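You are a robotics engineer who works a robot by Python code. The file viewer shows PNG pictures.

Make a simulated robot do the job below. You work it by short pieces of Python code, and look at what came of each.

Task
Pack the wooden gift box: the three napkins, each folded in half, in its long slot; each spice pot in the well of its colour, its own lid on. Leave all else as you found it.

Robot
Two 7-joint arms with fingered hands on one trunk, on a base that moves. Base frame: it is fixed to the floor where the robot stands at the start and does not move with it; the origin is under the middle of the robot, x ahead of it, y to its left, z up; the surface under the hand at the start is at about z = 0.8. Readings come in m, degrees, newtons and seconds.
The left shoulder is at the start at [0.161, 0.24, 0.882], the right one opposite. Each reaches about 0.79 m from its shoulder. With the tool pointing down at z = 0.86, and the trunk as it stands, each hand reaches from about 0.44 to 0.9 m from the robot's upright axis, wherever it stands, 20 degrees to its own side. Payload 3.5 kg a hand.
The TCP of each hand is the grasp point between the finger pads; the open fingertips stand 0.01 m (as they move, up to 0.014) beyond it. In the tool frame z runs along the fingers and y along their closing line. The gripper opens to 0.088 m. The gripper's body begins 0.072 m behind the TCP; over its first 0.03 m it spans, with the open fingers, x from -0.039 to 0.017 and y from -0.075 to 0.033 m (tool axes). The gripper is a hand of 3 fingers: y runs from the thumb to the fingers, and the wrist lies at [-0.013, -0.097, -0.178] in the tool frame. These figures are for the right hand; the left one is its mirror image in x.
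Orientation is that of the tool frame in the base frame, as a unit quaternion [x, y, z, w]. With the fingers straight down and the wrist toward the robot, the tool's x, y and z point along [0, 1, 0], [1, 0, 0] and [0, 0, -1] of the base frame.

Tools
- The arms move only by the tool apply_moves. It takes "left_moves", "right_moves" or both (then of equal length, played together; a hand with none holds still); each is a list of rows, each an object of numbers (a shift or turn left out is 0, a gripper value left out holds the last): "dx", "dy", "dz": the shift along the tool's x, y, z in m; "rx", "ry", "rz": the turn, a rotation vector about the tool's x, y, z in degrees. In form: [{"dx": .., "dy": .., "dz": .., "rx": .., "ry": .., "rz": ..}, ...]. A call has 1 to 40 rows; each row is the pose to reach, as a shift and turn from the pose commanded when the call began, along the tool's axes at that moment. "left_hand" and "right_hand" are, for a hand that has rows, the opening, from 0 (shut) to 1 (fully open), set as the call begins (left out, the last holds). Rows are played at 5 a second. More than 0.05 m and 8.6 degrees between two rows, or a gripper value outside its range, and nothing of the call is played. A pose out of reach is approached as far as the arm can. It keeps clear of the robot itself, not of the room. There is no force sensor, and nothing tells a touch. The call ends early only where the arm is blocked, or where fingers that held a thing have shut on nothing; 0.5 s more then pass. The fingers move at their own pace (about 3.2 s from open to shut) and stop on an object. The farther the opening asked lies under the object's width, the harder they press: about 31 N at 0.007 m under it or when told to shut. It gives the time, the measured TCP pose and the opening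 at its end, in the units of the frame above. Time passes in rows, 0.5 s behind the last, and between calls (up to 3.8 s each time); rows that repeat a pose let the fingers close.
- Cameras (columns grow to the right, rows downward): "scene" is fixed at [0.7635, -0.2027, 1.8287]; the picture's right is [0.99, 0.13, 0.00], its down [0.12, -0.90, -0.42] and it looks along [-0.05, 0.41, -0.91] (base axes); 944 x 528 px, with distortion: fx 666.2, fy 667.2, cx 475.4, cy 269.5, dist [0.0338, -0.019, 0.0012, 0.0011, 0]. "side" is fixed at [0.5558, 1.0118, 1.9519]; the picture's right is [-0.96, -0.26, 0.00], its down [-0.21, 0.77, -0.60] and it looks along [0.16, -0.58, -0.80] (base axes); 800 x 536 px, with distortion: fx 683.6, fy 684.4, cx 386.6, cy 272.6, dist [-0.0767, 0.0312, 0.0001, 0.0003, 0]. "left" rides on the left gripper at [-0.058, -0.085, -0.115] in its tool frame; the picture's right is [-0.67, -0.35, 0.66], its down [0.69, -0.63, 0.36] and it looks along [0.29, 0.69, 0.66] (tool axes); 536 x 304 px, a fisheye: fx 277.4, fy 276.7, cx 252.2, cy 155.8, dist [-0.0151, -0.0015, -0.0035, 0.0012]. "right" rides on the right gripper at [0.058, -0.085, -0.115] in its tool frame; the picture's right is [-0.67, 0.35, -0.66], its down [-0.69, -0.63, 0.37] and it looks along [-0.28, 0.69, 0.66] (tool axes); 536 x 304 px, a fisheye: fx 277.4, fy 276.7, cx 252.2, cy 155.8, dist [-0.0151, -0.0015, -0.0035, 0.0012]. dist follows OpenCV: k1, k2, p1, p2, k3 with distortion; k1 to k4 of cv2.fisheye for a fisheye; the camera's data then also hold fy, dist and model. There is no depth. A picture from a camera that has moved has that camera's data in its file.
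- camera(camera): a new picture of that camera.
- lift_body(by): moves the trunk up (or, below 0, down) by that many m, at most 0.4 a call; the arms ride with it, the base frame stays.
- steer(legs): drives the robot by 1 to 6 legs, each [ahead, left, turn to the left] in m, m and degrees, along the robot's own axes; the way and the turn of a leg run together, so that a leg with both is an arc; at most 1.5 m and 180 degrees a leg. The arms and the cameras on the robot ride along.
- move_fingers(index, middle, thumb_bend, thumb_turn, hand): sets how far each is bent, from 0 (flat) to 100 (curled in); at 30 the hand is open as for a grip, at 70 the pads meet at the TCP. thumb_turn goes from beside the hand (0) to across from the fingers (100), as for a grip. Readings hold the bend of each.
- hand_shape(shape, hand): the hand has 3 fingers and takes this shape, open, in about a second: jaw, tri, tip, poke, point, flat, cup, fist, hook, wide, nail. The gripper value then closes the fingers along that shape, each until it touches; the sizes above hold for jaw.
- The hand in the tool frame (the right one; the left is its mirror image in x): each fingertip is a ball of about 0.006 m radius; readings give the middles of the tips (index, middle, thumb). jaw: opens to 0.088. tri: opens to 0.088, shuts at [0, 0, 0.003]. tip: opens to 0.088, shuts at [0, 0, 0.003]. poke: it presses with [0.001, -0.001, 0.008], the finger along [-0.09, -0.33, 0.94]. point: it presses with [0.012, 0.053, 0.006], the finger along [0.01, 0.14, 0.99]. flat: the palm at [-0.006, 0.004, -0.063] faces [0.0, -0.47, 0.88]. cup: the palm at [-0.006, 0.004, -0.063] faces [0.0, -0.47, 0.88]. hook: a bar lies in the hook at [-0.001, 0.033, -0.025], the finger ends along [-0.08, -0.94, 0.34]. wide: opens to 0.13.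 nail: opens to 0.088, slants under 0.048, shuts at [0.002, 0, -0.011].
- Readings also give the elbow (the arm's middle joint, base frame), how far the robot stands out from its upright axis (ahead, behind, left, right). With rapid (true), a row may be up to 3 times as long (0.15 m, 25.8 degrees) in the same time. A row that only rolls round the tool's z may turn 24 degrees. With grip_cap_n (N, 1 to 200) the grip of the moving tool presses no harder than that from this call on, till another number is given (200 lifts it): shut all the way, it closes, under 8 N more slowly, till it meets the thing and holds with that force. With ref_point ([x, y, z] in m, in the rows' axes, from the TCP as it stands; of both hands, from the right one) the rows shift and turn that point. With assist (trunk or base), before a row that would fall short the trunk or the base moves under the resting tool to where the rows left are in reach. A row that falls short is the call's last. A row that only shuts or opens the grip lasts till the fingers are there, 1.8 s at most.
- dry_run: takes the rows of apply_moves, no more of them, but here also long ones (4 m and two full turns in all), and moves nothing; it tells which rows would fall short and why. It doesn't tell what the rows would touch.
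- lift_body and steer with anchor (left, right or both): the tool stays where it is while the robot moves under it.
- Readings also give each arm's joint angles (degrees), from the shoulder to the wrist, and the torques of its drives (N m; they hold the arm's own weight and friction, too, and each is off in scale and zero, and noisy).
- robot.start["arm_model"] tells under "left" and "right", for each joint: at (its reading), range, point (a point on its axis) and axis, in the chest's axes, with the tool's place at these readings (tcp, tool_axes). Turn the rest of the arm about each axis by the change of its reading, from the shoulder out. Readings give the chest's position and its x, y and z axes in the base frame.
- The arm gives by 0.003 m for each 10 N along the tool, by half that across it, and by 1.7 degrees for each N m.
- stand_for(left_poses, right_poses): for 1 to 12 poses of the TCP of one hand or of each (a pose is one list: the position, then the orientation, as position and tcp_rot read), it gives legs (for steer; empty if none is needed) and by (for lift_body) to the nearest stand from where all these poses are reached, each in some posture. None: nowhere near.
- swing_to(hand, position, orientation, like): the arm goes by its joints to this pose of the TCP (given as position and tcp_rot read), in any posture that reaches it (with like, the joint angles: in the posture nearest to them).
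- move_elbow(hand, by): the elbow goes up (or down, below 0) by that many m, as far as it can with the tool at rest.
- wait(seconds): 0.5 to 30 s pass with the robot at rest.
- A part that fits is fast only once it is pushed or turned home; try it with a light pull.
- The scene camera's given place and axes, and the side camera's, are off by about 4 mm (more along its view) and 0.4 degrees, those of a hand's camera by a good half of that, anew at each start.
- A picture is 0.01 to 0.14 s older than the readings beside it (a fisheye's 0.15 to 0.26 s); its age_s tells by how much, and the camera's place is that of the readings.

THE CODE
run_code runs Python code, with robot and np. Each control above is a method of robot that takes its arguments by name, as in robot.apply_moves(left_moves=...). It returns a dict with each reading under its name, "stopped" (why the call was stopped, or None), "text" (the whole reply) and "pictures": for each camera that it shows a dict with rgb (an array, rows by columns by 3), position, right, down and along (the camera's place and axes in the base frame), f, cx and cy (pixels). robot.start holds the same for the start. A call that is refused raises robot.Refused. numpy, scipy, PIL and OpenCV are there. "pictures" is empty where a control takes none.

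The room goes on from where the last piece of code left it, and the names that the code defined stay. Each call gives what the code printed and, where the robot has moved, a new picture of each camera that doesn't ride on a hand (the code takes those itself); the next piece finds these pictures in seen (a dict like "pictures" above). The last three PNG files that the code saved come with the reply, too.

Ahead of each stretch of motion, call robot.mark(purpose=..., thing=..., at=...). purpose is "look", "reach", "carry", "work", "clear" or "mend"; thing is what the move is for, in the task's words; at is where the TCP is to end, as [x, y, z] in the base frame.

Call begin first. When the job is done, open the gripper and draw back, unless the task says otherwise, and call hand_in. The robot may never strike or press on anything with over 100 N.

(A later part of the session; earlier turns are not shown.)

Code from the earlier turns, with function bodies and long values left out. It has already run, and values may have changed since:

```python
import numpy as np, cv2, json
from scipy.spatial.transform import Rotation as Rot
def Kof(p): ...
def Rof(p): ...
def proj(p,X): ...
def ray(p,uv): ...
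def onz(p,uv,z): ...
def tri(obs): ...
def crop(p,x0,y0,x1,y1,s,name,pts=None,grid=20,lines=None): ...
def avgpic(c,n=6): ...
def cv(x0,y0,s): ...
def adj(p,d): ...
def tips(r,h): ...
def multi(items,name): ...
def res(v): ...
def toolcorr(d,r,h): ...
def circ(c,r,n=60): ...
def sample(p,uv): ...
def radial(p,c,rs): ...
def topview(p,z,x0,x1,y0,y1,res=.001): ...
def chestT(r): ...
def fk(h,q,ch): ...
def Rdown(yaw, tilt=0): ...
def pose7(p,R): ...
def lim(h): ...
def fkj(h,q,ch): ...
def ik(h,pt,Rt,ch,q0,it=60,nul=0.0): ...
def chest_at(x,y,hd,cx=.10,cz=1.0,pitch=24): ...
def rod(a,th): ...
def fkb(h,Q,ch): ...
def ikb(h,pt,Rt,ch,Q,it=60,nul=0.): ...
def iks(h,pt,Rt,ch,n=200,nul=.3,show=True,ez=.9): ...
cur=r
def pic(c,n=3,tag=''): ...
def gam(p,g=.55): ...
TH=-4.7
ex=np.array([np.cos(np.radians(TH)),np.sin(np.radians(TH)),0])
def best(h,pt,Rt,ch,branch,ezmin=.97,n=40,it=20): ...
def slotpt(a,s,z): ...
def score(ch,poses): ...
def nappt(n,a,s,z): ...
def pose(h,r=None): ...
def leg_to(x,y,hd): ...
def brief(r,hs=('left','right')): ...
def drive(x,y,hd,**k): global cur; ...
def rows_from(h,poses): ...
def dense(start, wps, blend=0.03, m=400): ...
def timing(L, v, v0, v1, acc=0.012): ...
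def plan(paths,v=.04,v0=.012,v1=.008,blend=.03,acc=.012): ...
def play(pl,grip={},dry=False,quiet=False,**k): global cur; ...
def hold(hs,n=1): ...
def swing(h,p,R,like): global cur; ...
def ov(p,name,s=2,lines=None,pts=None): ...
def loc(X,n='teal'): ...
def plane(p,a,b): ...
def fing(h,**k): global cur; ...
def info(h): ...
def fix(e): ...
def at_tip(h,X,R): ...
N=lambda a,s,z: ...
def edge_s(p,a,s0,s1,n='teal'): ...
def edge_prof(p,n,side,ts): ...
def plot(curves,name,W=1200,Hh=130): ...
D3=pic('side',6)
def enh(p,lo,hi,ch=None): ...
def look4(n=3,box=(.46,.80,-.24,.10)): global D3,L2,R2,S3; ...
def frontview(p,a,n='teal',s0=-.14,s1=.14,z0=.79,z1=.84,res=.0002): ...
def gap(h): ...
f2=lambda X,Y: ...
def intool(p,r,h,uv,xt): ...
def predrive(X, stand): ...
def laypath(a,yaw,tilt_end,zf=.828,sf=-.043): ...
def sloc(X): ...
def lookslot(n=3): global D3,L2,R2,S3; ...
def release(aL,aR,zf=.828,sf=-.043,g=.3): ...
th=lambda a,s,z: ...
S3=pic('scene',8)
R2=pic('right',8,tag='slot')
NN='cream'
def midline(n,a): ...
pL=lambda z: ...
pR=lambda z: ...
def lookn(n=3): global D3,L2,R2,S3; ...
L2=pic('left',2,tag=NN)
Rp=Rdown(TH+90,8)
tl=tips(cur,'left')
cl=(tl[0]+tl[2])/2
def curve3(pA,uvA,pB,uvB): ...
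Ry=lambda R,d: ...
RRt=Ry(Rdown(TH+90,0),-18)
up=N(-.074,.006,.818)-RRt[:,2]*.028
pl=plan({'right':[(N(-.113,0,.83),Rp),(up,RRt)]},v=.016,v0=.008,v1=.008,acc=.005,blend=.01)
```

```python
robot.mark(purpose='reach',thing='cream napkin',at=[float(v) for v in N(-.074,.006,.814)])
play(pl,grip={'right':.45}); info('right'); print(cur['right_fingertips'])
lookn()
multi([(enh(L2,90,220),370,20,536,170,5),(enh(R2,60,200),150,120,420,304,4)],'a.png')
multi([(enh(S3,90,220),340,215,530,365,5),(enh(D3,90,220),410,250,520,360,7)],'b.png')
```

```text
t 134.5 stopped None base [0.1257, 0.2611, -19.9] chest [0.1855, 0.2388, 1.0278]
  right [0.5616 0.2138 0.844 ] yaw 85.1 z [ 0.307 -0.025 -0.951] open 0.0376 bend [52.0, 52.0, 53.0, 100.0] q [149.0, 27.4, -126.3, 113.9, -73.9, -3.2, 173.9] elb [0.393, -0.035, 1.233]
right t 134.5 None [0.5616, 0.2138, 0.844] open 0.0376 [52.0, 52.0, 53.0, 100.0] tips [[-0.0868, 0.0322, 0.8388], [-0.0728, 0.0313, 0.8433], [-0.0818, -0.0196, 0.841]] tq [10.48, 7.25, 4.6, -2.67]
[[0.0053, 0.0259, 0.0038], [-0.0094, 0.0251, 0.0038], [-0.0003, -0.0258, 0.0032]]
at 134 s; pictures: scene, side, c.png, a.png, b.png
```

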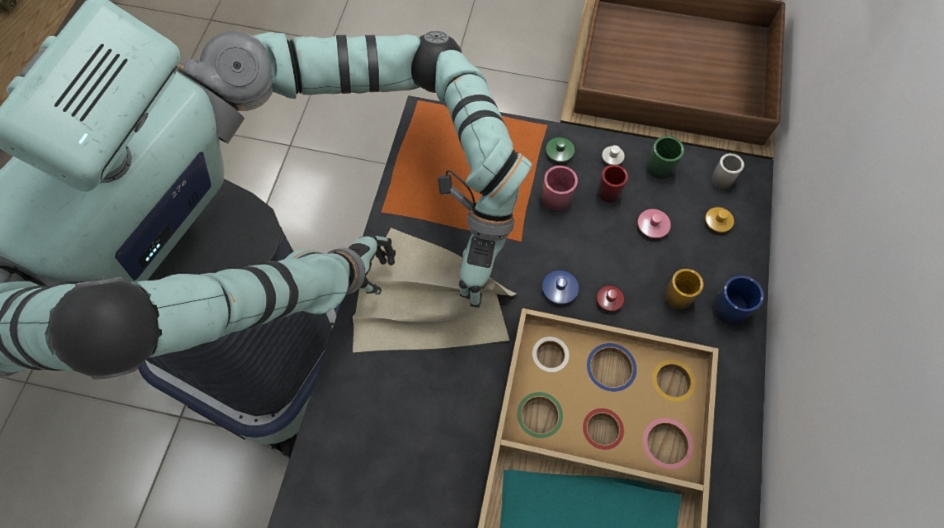

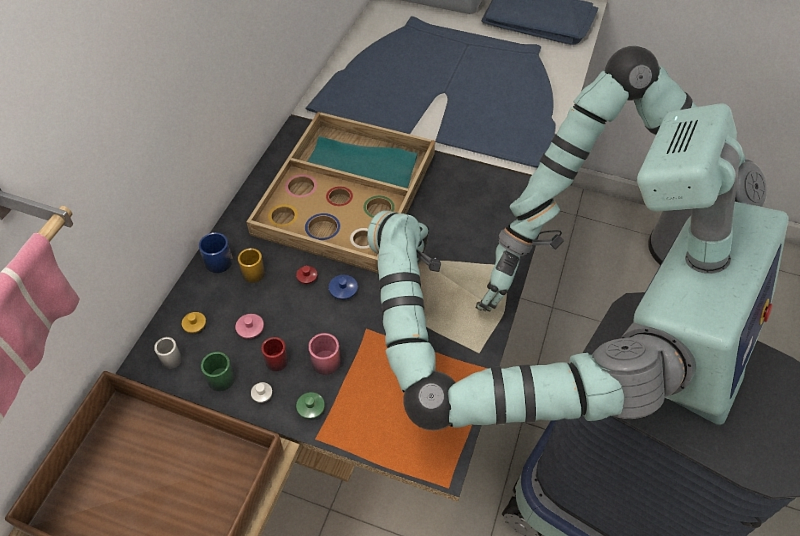

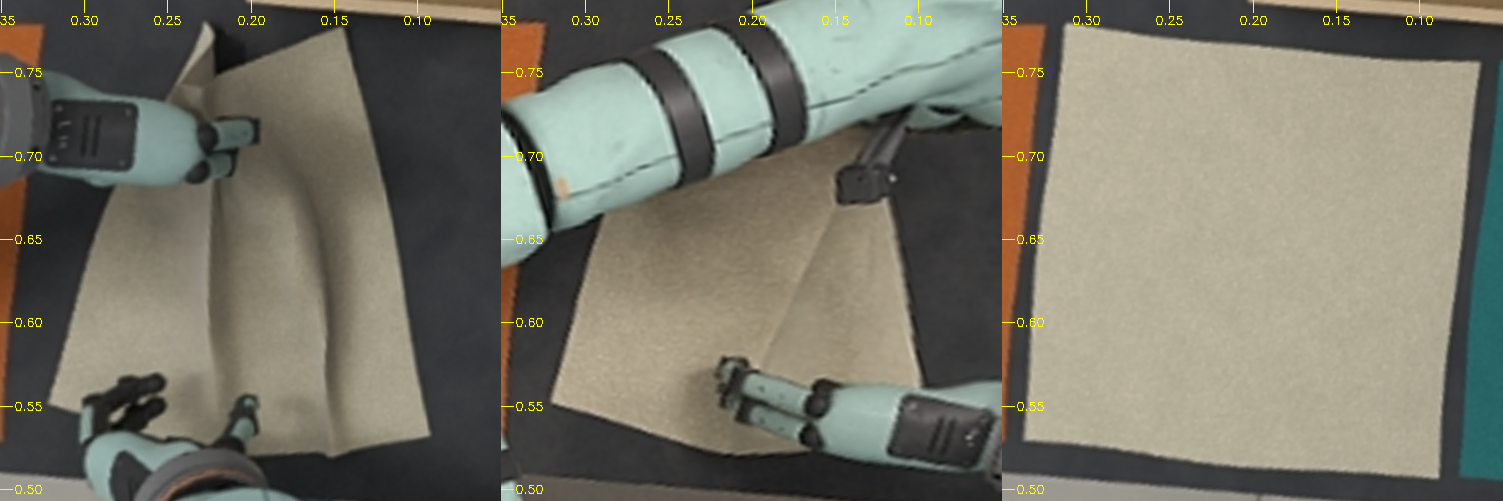

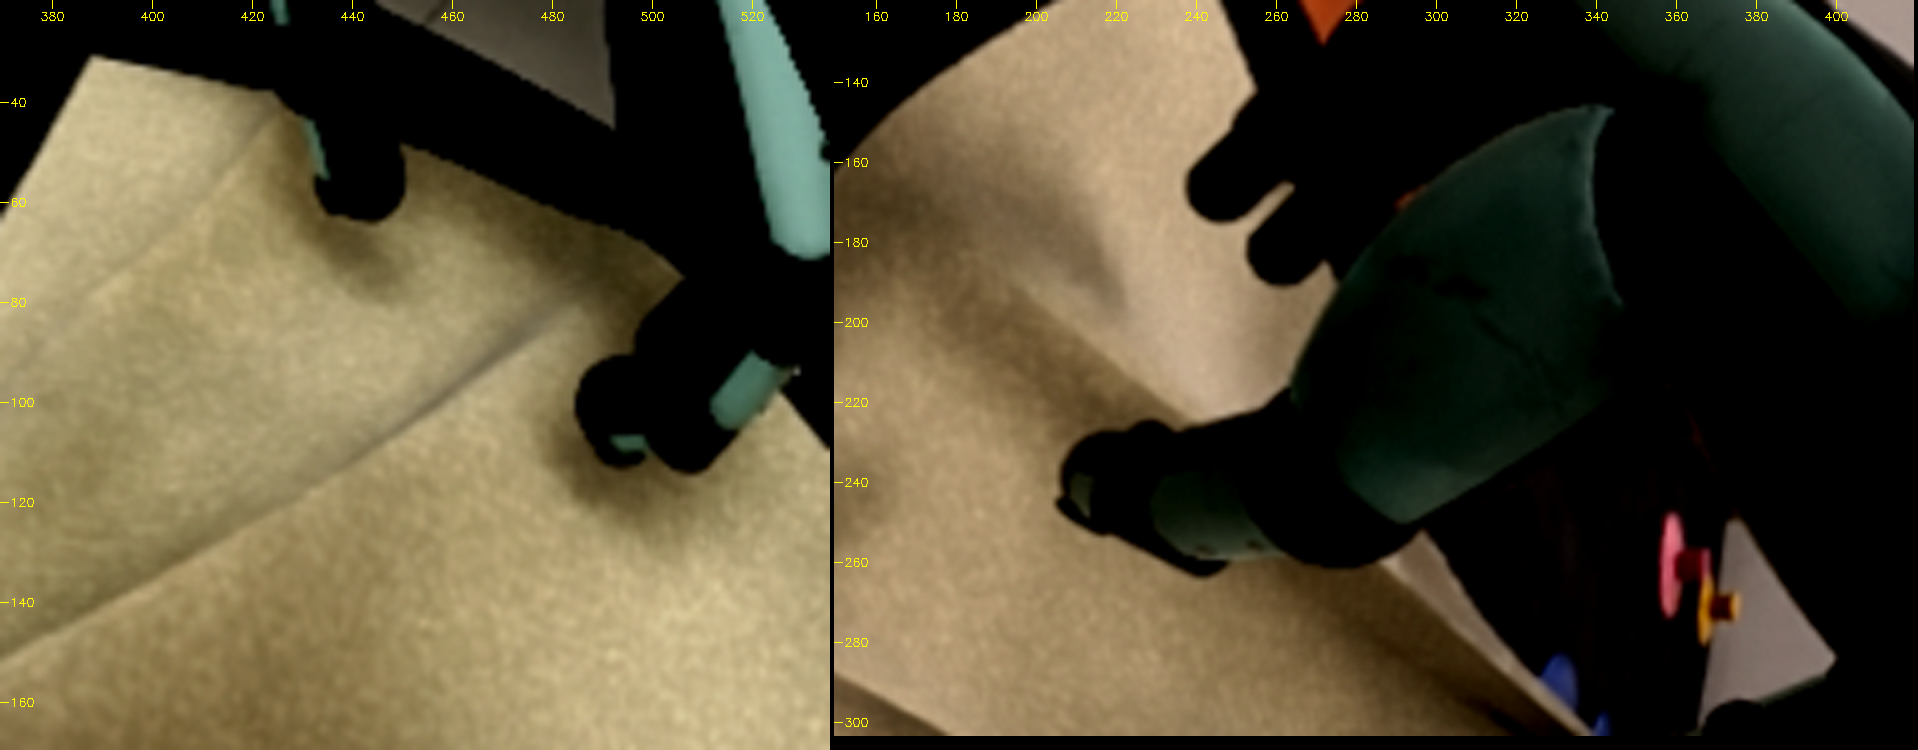

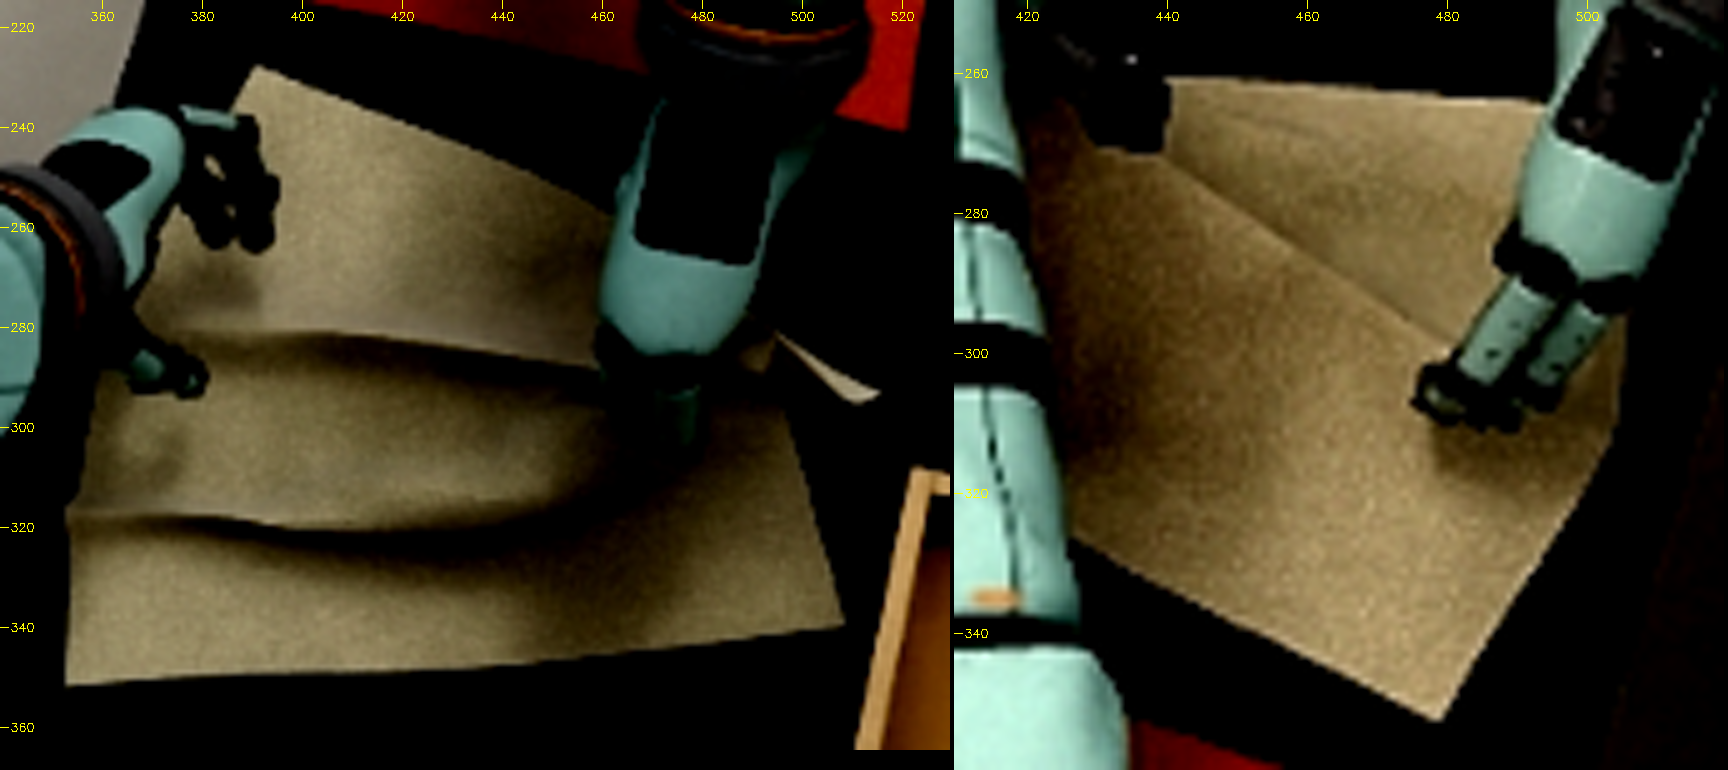

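```python
print(lim('right').T)
curve3(S3,[(376,282),(385,282),(400,281.5),(420,283),(440,286)],L2,[(290,194),(330,174),(370,152),(420,125),(455,102),(483,82)])
curve3(S3,[(356,317),(380,316.5),(400,319),(420,319),(440,317),(455,311)],L2,[(427,38),(423,42),(400,66),(380,85),(355,112),(330,140)])
ov(enh(L2,100,215),'a.png',3); ov(enh(R2,60,200),'b.png',3)
```

```text
[[ -66.  -23. -147.    2. -164. -164. -172.]
 [ 170.  147.  147.  144.  164.  164.  172.]]
[[-0.0955  0.0039  0.8123]] 0.0002
[[-0.0791  0.004   0.8201]] 0.0
[[-0.0524  0.0047  0.8338]] 0.0002
[[-0.0174  0.0029  0.8488]] 0.0002
[[ 1.680e-02 -6.000e-04  8.619e-01]] 0.0001
[[-0.1098 -0.0627  0.814 ]] 0.0025
[[-0.0702 -0.0567  0.823 ]] 0.0
[[-0.0372 -0.0553  0.8268]] 0.0001
[[-0.0053 -0.0503  0.8319]] 0.0002
[[ 0.0257 -0.0426  0.8383]] 0.0032
[[ 0.0476 -0.0311  0.8475]] 0.026
at 134 s; pictures: a.png, b.png
```

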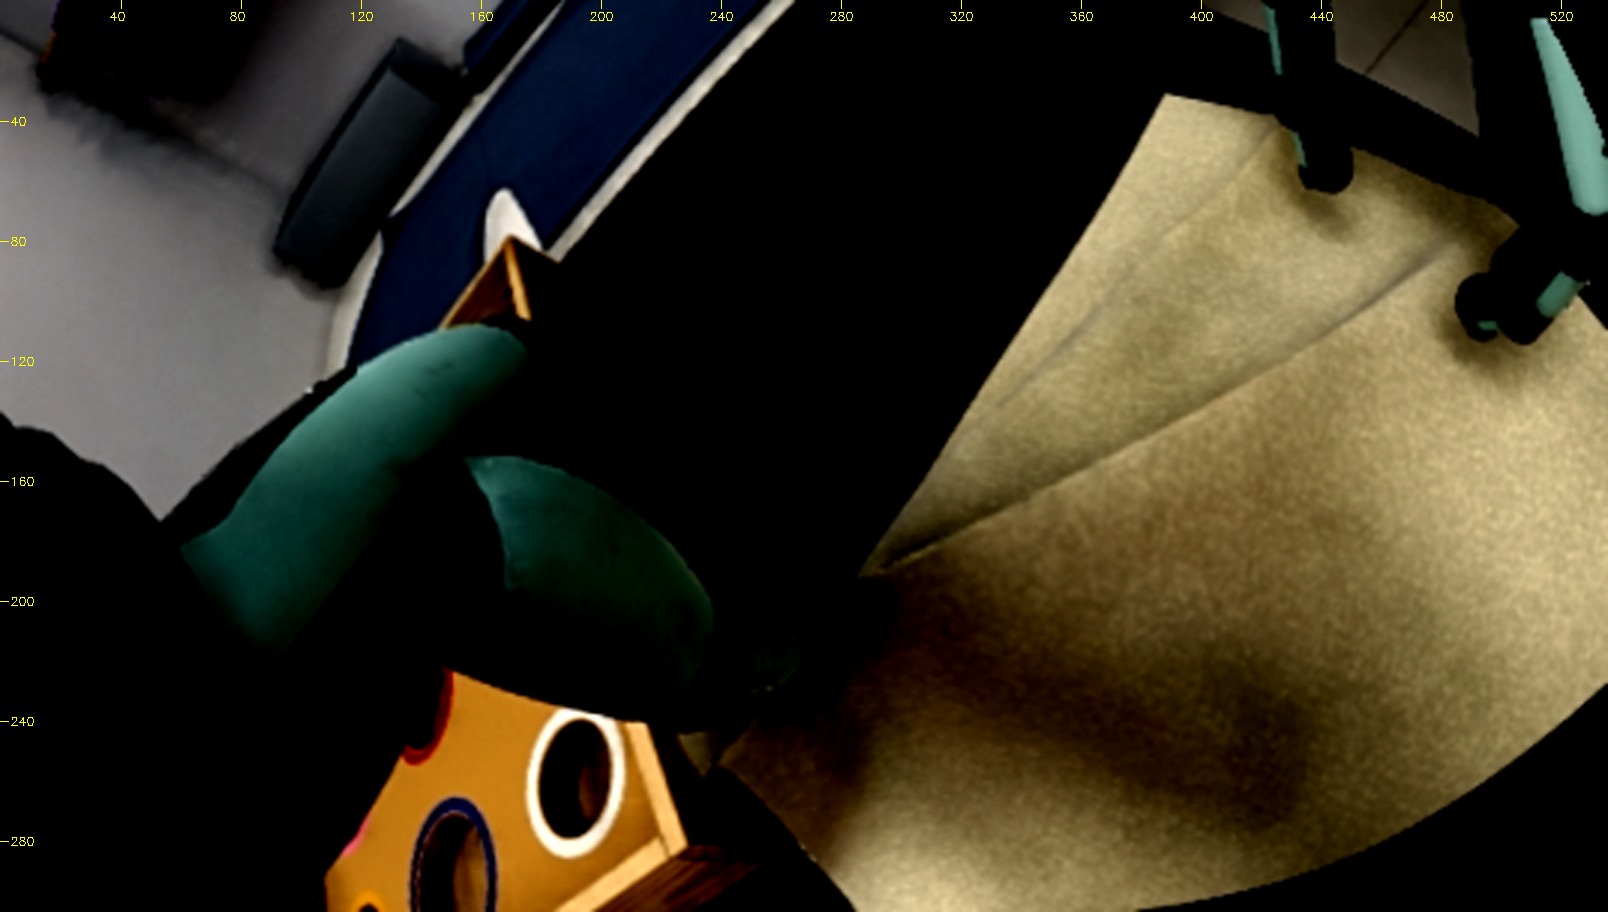

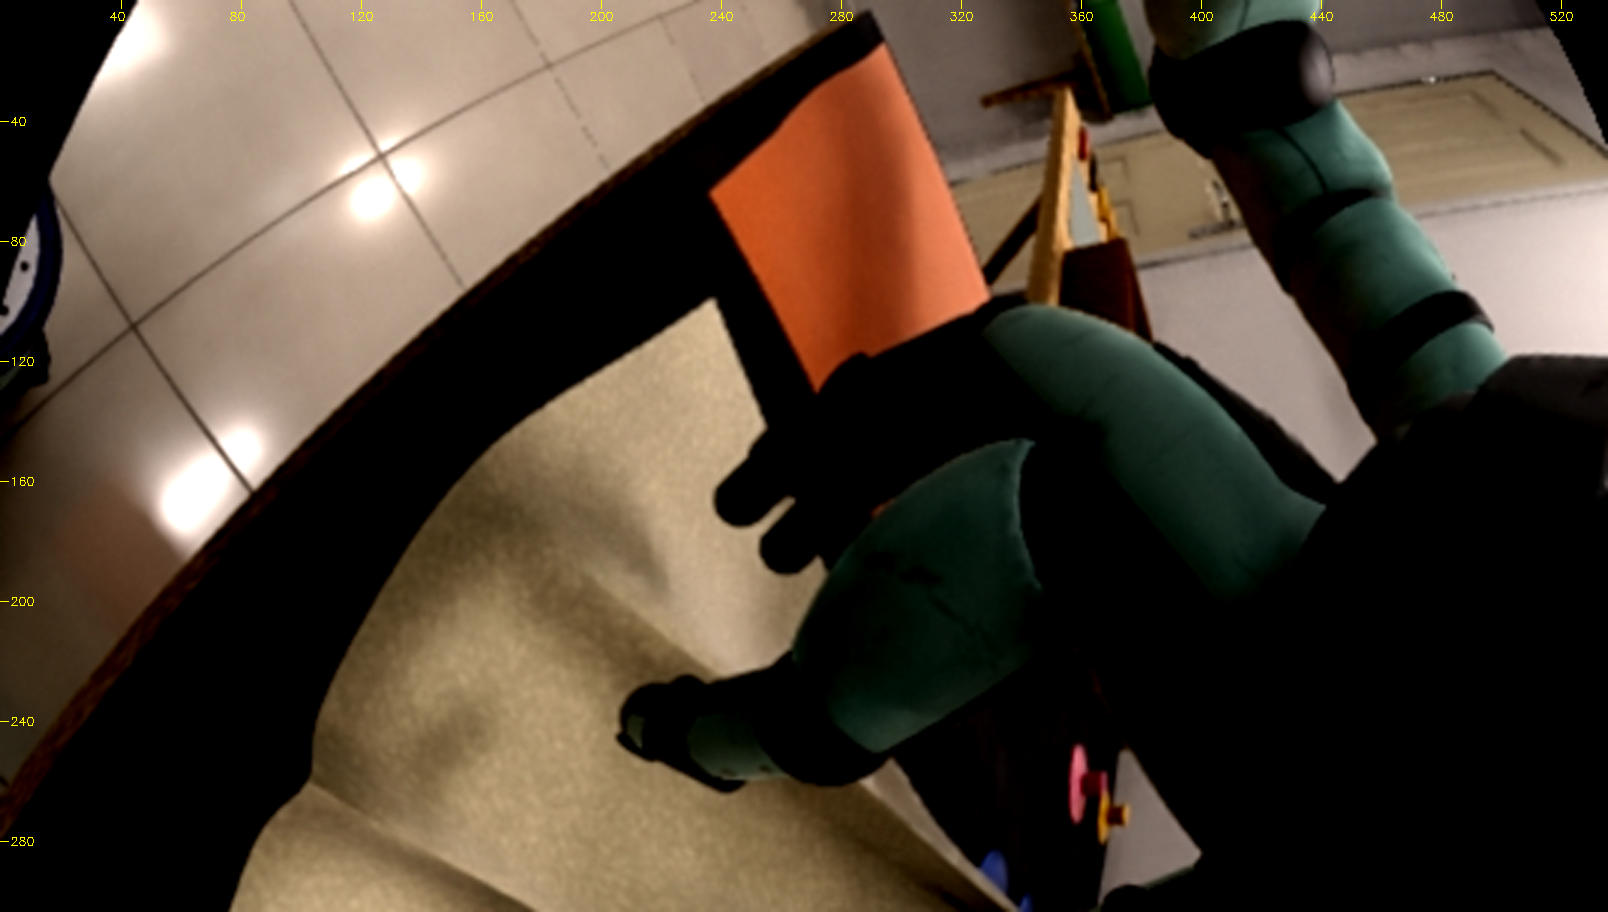

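```python
RRt=Ry(Rdown(TH+90,1.6),-10)
PN=N(-.070,-.009,.8118)
pl=plan({'right':[(PN-RRt[:,2]*.026,RRt),(PN,RRt)]},v=.010,v0=.008,v1=.003,acc=.004,blend=.008)
play(pl,dry=True)
robot.mark(purpose='reach',thing='cream napkin',at=[float(v) for v in PN])
play(pl,grip={'right':.56}); info('right'); print(cur['right_fingertips'])
lookn()
multi([(enh(L2,90,220),370,20,536,170,5),(enh(R2,40,200),120,120,420,304,4)],'a.png')
multi([(enh(S3,90,220),340,215,530,365,5),(enh(D3,90,220),410,250,520,360,7)],'b.png')
```

```text
9 rows; every row is in reach
right fingertips at the last pose, as now bent (base frame): [[0.571, 0.224, 0.807], [0.585, 0.222, 0.81], [0.572, 0.171, 0.808]]
t 137.1 stopped None base [0.1257, 0.2611, -19.9] chest [0.1857, 0.2382, 1.0278]
  right [0.5729 0.1975 0.8113] yaw 84.9 z [ 0.172  0.01  -0.985] open 0.0488 bend [47.0, 48.0, 48.0, 100.0] q [124.8, 36.4, -107.7, 106.7, -71.9, 21.7, 146.4] elb [0.423, -0.118, 1.135]
right t 137.1 None [0.5729, 0.1975, 0.8113] open 0.0488 [47.0, 48.0, 48.0, 100.0] tips [[-0.0749, 0.0218, 0.8068], [-0.0601, 0.0211, 0.8099], [-0.0695, -0.0405, 0.807]] tq [11.71, 6.55, 7.52, -1.86]
[[0.0055, 0.0307, 0.0044], [-0.0096, 0.0302, 0.0039], [-0.0005, -0.0315, 0.0036]]
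at 137 s; pictures: scene, side, c.png, b.png
```

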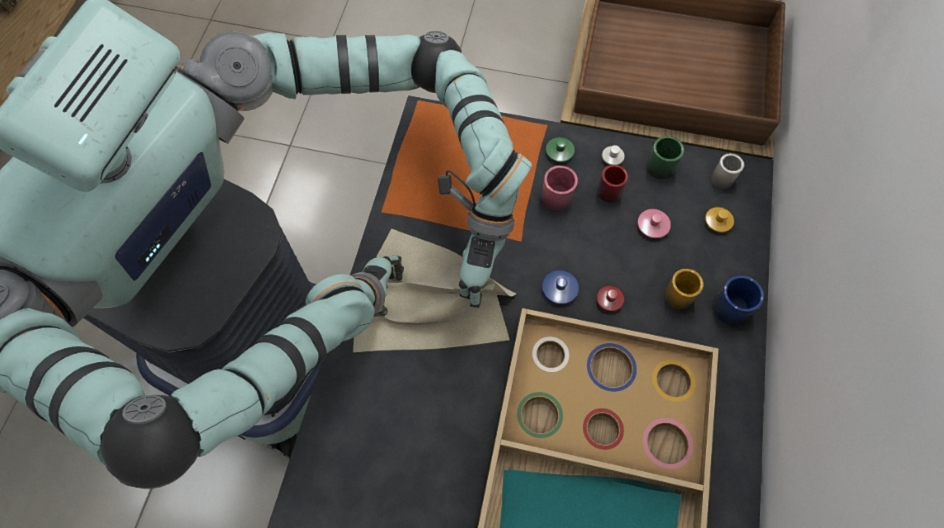

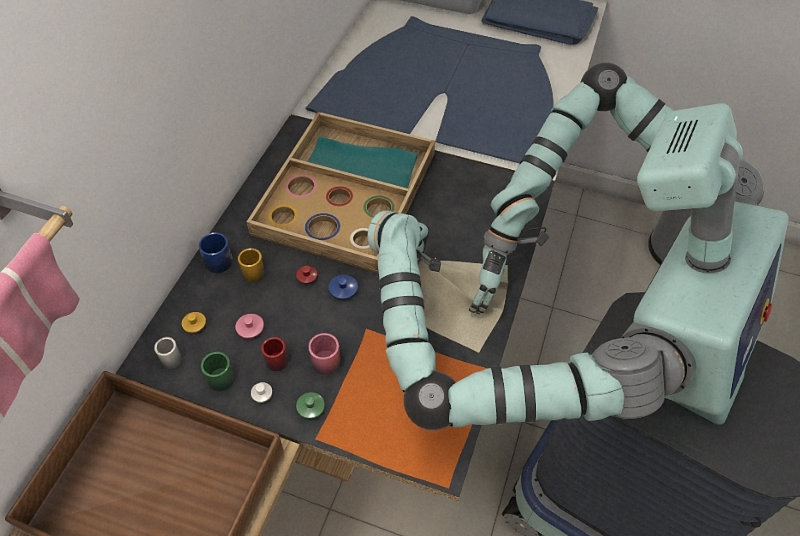

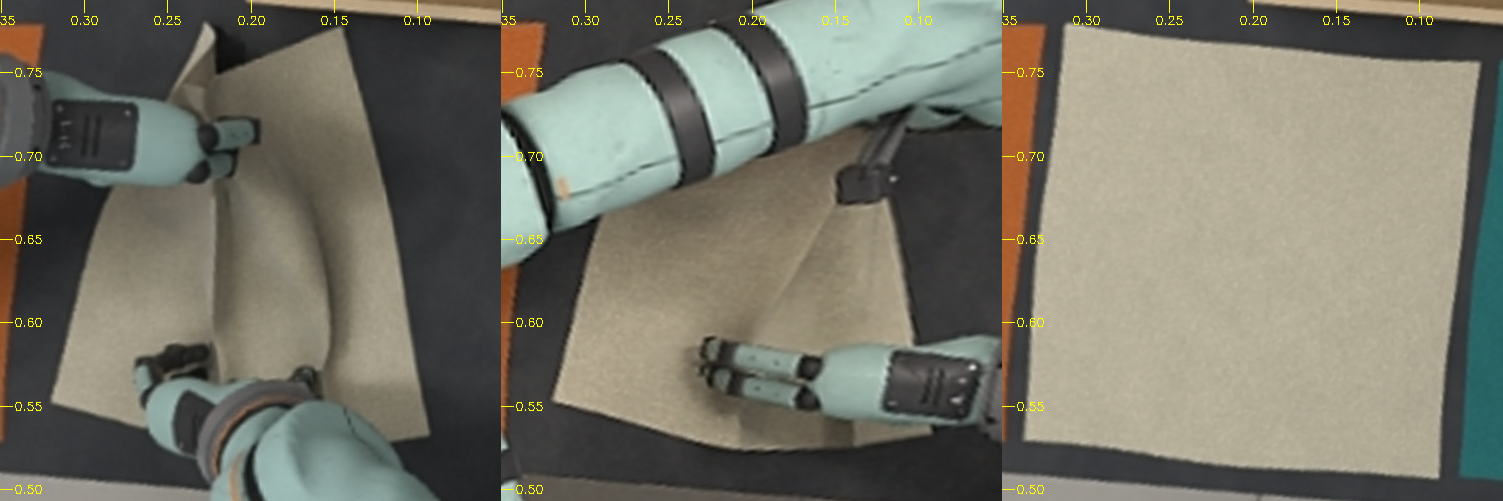

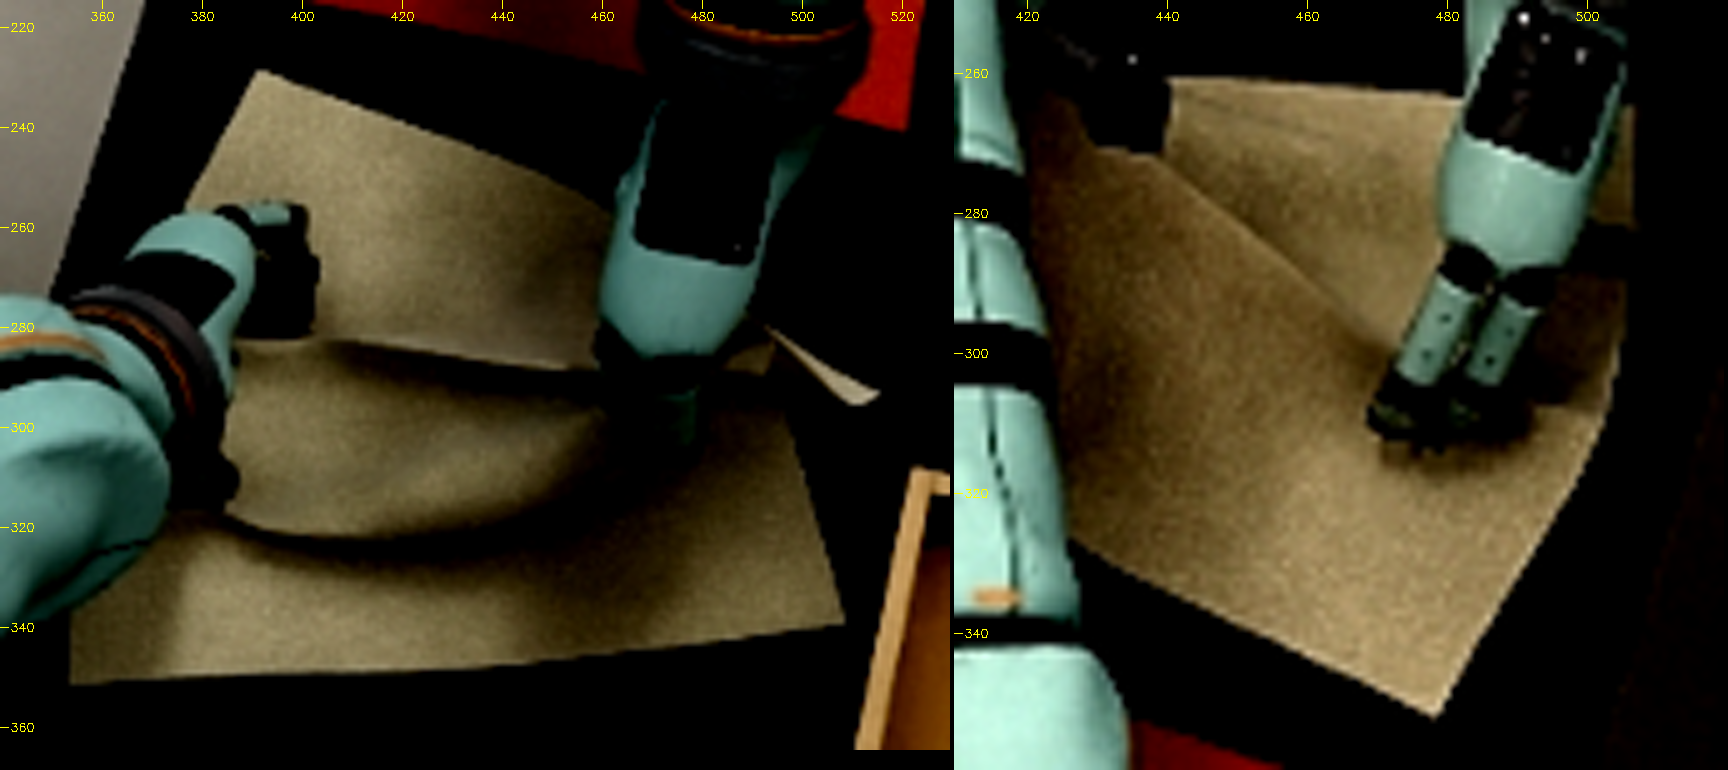

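View a.png

```text
The path a.png is not an absolute path, it should start with `/`. Maybe you meant /a.png?
```

```python
multi([(enh(L2,40,220),370,20,536,170,5),(enh(R2,30,200),120,120,380,304,4)],'d.png')
```

```text
at 137 s; pictures: d.png
```

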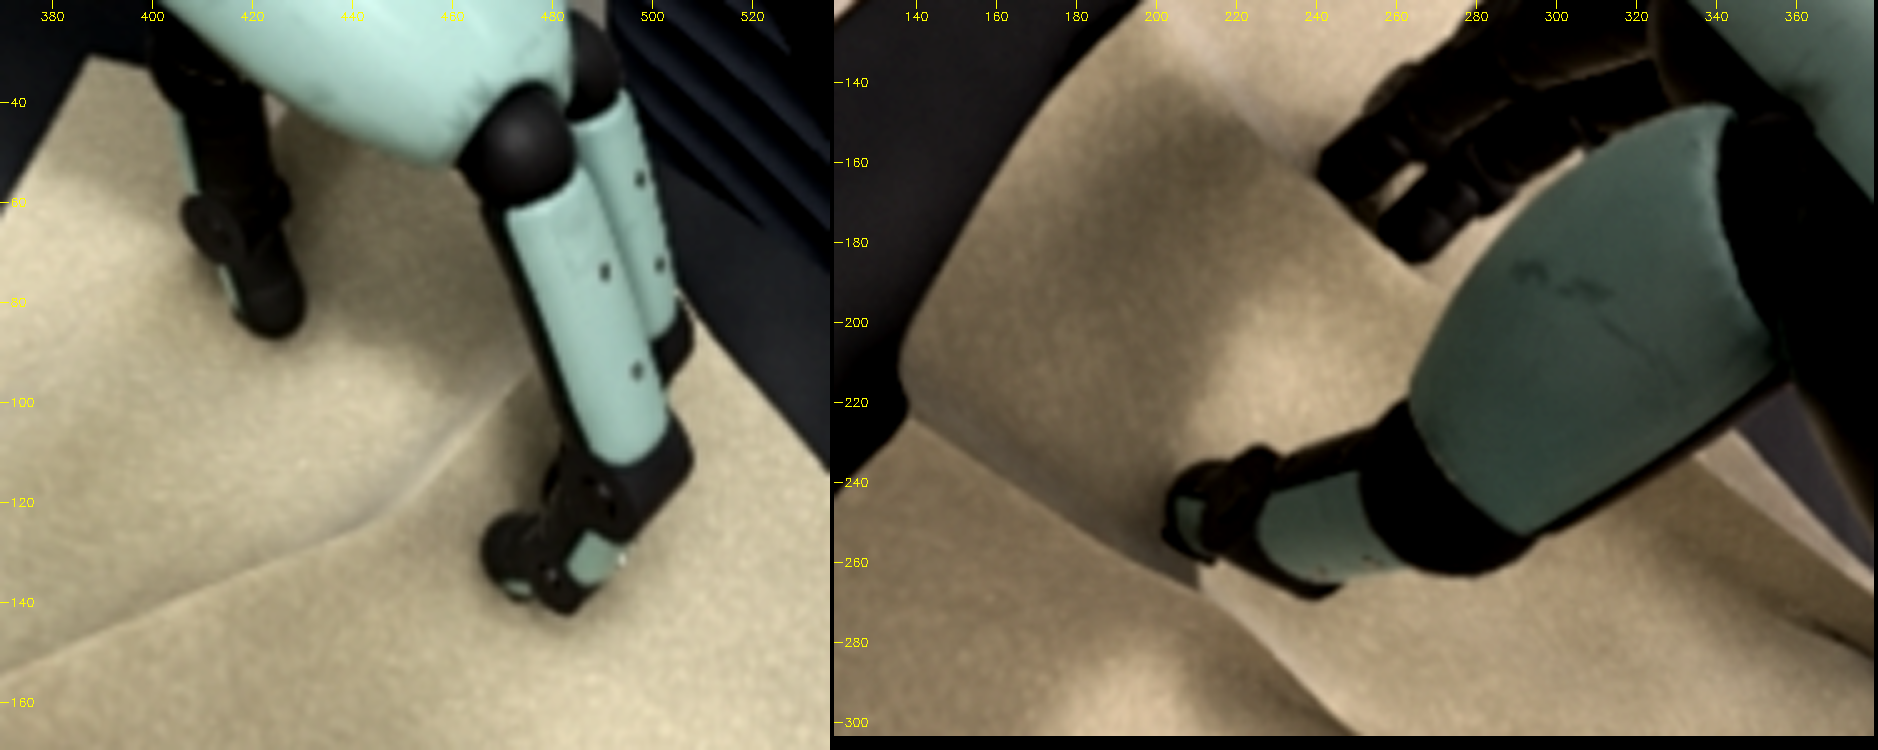

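```python
robot.mark(purpose='work',thing='cream napkin',at=[float(v) for v in PN])
play(hold(['right'],1),grip={'right':.25}); info('right'); print(gap('right'))
lookn()
multi([(enh(L2,40,220),370,20,536,170,5),(enh(R2,30,200),120,120,380,304,4)],'d.png')
```

```text
t 138.2 stopped None base [0.1257, 0.2611, -19.9] chest [0.1857, 0.2382, 1.0278]
  right [0.5728 0.1976 0.8114] yaw 84.9 z [ 0.172  0.01  -0.985] open 0.0162 bend [70.0, 70.0, 65.0, 100.0] q [124.8, 36.4, -107.7, 106.8, -71.9, 21.6, 146.4] elb [0.423, -0.119, 1.135]
right t 138.2 None [0.5728, 0.1976, 0.8114] open 0.0162 [70.0, 70.0, 65.0, 100.0] tips [[-0.0753, 0.0008, 0.8097], [-0.0614, 0.0002, 0.8125], [-0.0727, -0.0101, 0.8137]] tq [12.15, 6.07, 7.2, -1.88]
[11.9 15.4]
at 139 s; pictures: scene, side, b.png, c.png, d.png
```

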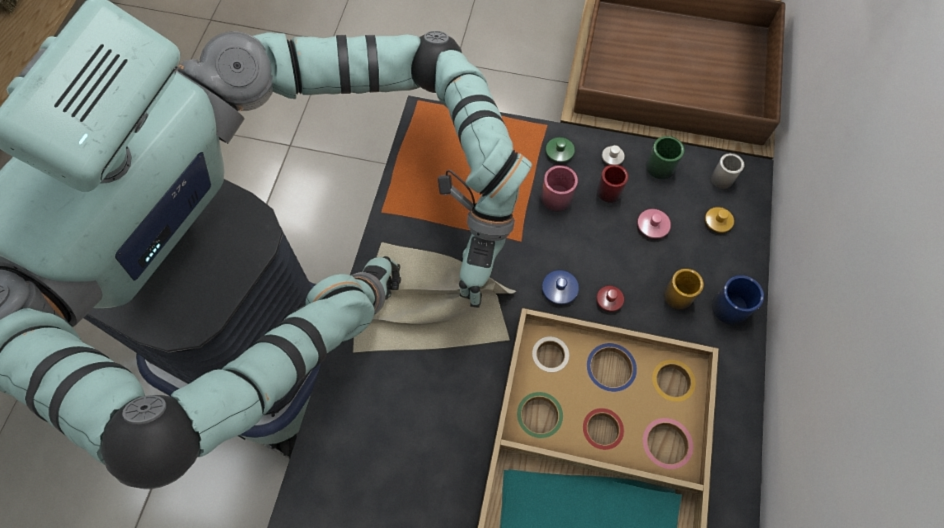

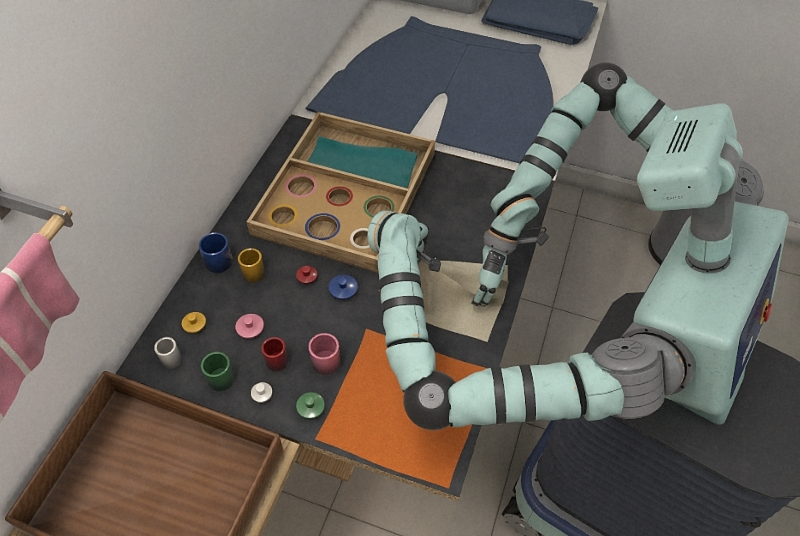

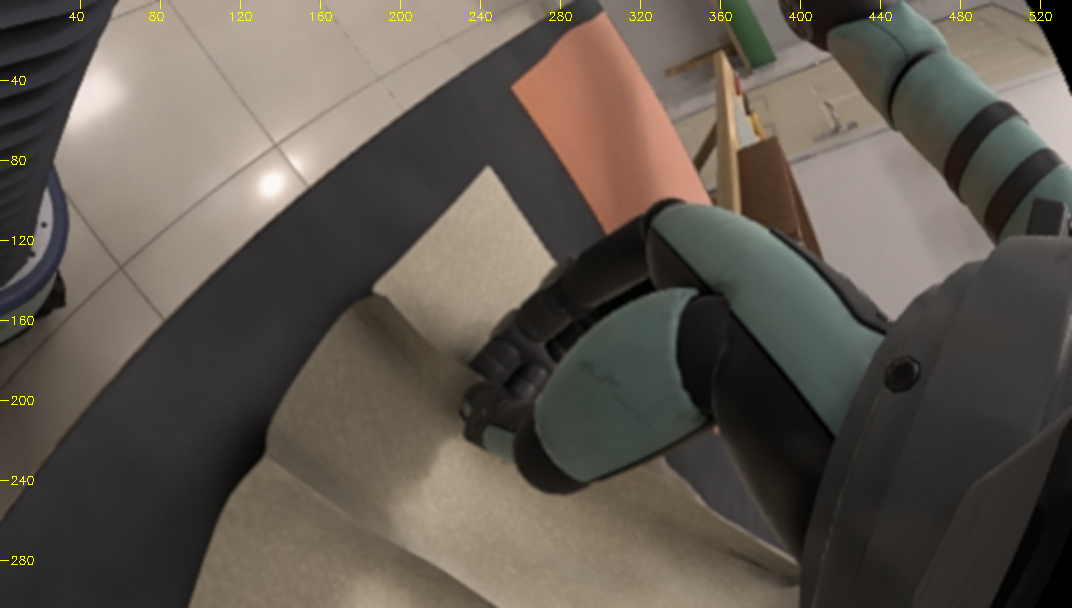

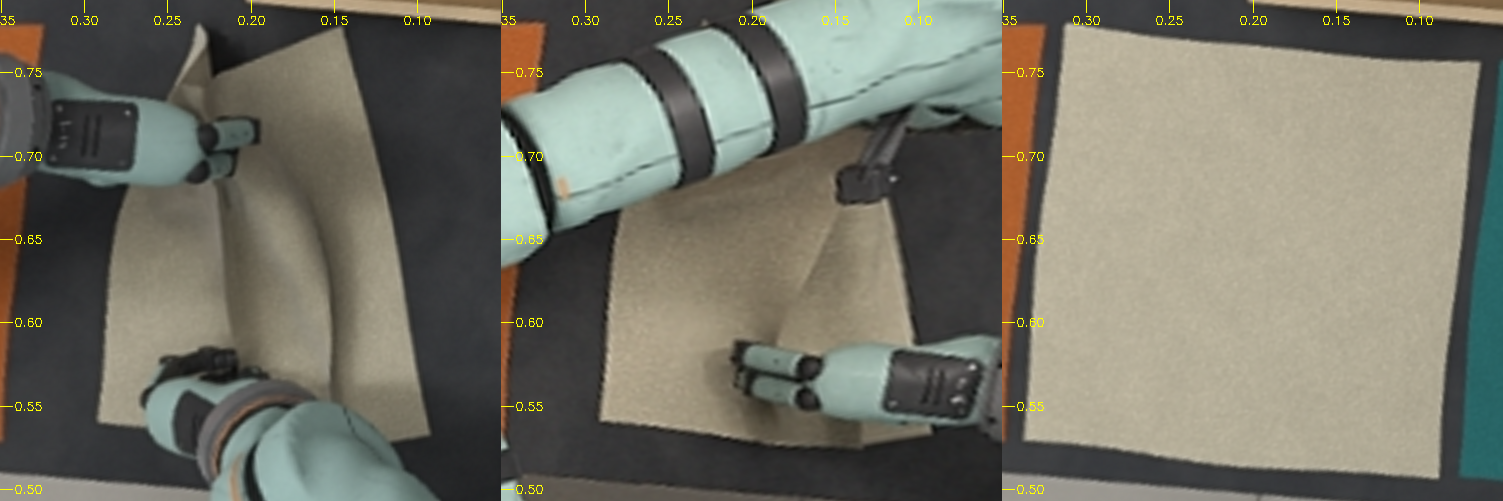

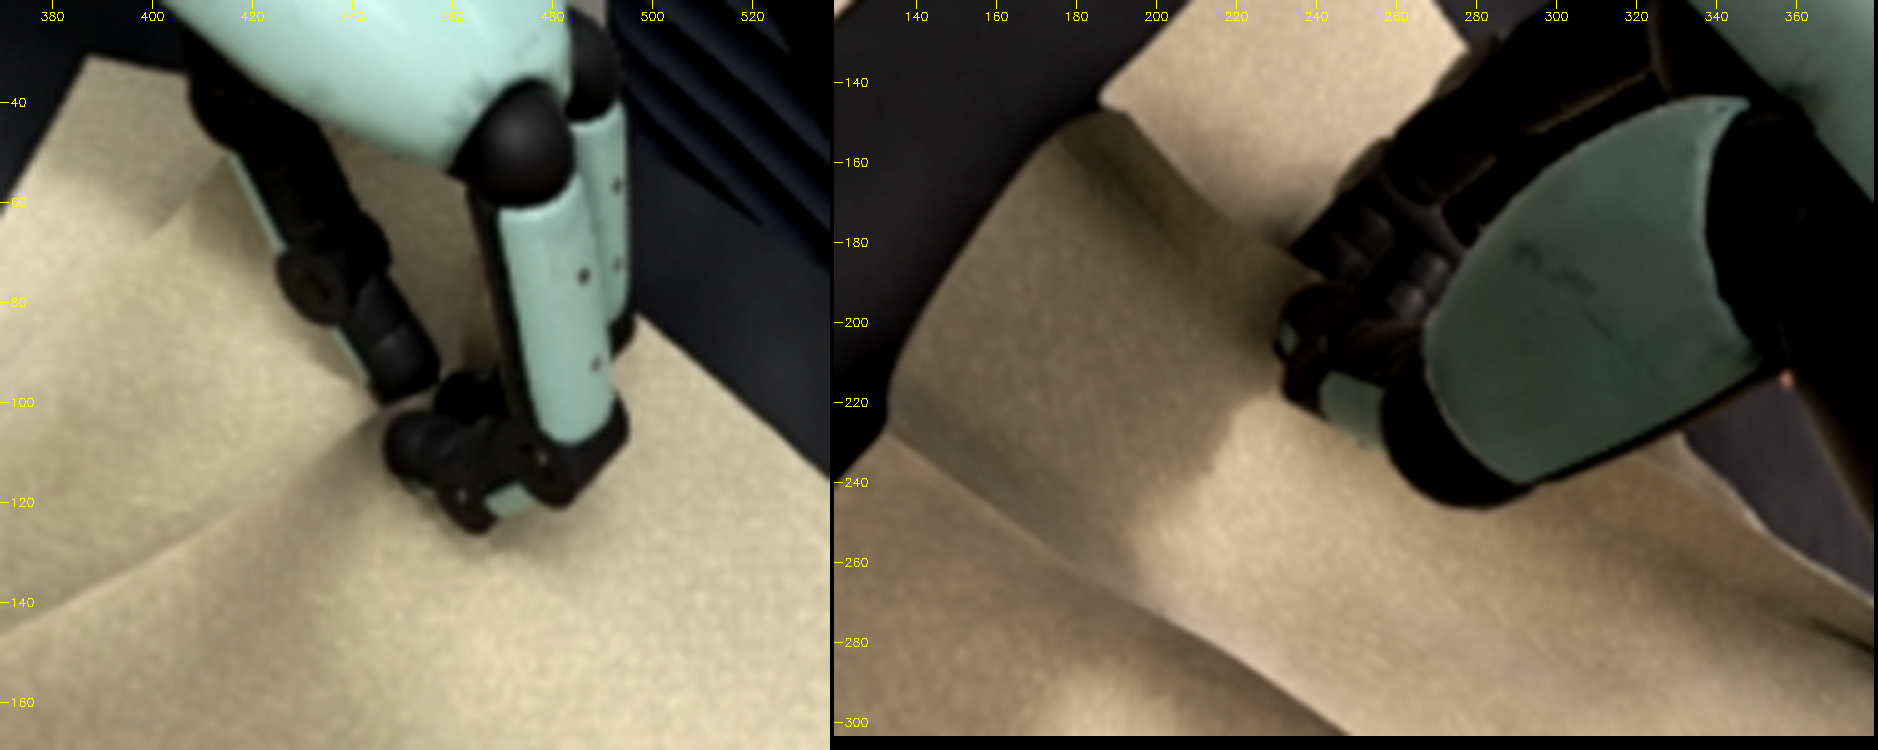

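```python
multi([(gam(L2,.6),420,70,490,135,12),(gam(R2,.6),170,130,290,235,8)],'d.png')
print(loc(onz(S3,[(381.5,243)],.8012),NN))
for z in (.805,.81,.815,.82): print(z,loc(onz(R2,[(186,144),(193,148),(210,166),(230,181),(240,188)],z),NN)[:,:2].tolist(), loc(onz(L2,[(380,140),(410,120),(430,108),(445,101),(465,85)],z),NN)[:,:2].tolist())
```

```text
[[-0.1088  0.0805  0.8012]]
0.805 [[-0.1151, -0.008], [-0.1106, -0.006], [-0.0962, -0.005], [-0.0799, -0.0007], [-0.0712, 0.0019]] [[-0.0061, -0.0333], [-0.0354, -0.0262], [-0.0542, -0.0201], [-0.0673, -0.0142], [-0.0902, -0.0096]]
0.81 [[-0.1166, -0.0123], [-0.1123, -0.0104], [-0.0985, -0.0094], [-0.083, -0.0053], [-0.0747, -0.0029]] [[-0.0057, -0.0303], [-0.0341, -0.0234], [-0.0525, -0.0175], [-0.0652, -0.0117], [-0.0876, -0.0072]]
0.815 [[-0.1181, -0.0166], [-0.114, -0.0148], [-0.1009, -0.0138], [-0.0861, -0.0099], [-0.0782, -0.0076]] [[-0.0052, -0.0274], [-0.0329, -0.0206], [-0.0508, -0.0149], [-0.0632, -0.0092], [-0.085, -0.0049]]
0.82 [[-0.1196, -0.0208], [-0.1157, -0.0191], [-0.1033, -0.0182], [-0.0892, -0.0145], [-0.0817, -0.0123]] [[-0.0047, -0.0244], [-0.0317, -0.0178], [-0.0491, -0.0122], [-0.0611, -0.0067], [-0.0824, -0.0025]]
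at 139 s; pictures: d.png
```

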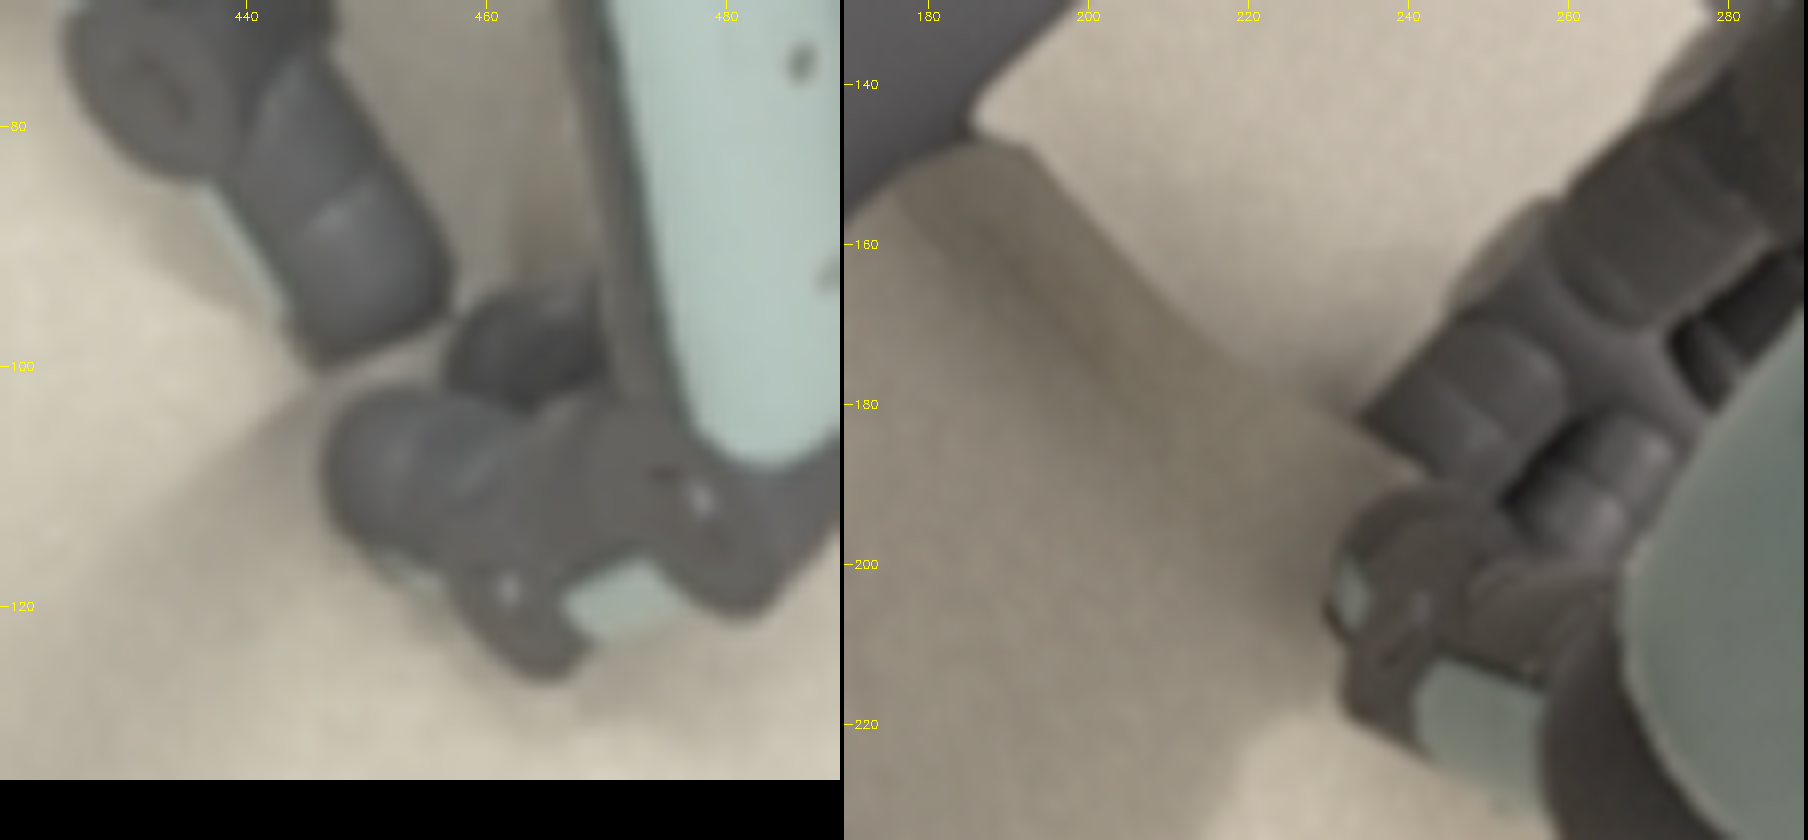

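```python
robot.mark(purpose='carry',thing='cream napkin',at=[float(v) for v in PN+[0,0,.022]])
h0=hold(['right'],2)['right']
play({'right':h0+plan({'right':[(PN+[0,0,.022]-ex*.004,RRt)]},v=.008,v0=.004,v1=.006,acc=.004)['right']},grip={'right':0}); info('right'); print(gap('right'))
lookn()
multi([(gam(L2,.6),400,20,510,135,7),(gam(R2,.6),130,120,310,280,5)],'d.png')
```

```text
t 140.5 stopped None base [0.1257, 0.2611, -19.9] chest [0.1857, 0.2382, 1.0278]
  right [0.5695 0.1972 0.8336] yaw 84.9 z [ 0.172  0.01  -0.985] open 0.0017 bend [71.0, 71.0, 70.0, 100.0] q [126.8, 38.3, -106.1, 108.3, -70.6, 24.0, 145.7] elb [0.416, -0.123, 1.148]
right t 140.5 None [0.5695, 0.1972, 0.8336] open 0.0017 [71.0, 71.0, 70.0, 100.0] tips [[-0.0793, -0.0046, 0.8314], [-0.0632, -0.0065, 0.8331], [-0.0723, -0.0094, 0.8352]] tq [11.85, 5.93, 7.45, -2.02]
[9.3 9.8]
at 140 s; pictures: scene, side, b.png, c.png, d.png
```

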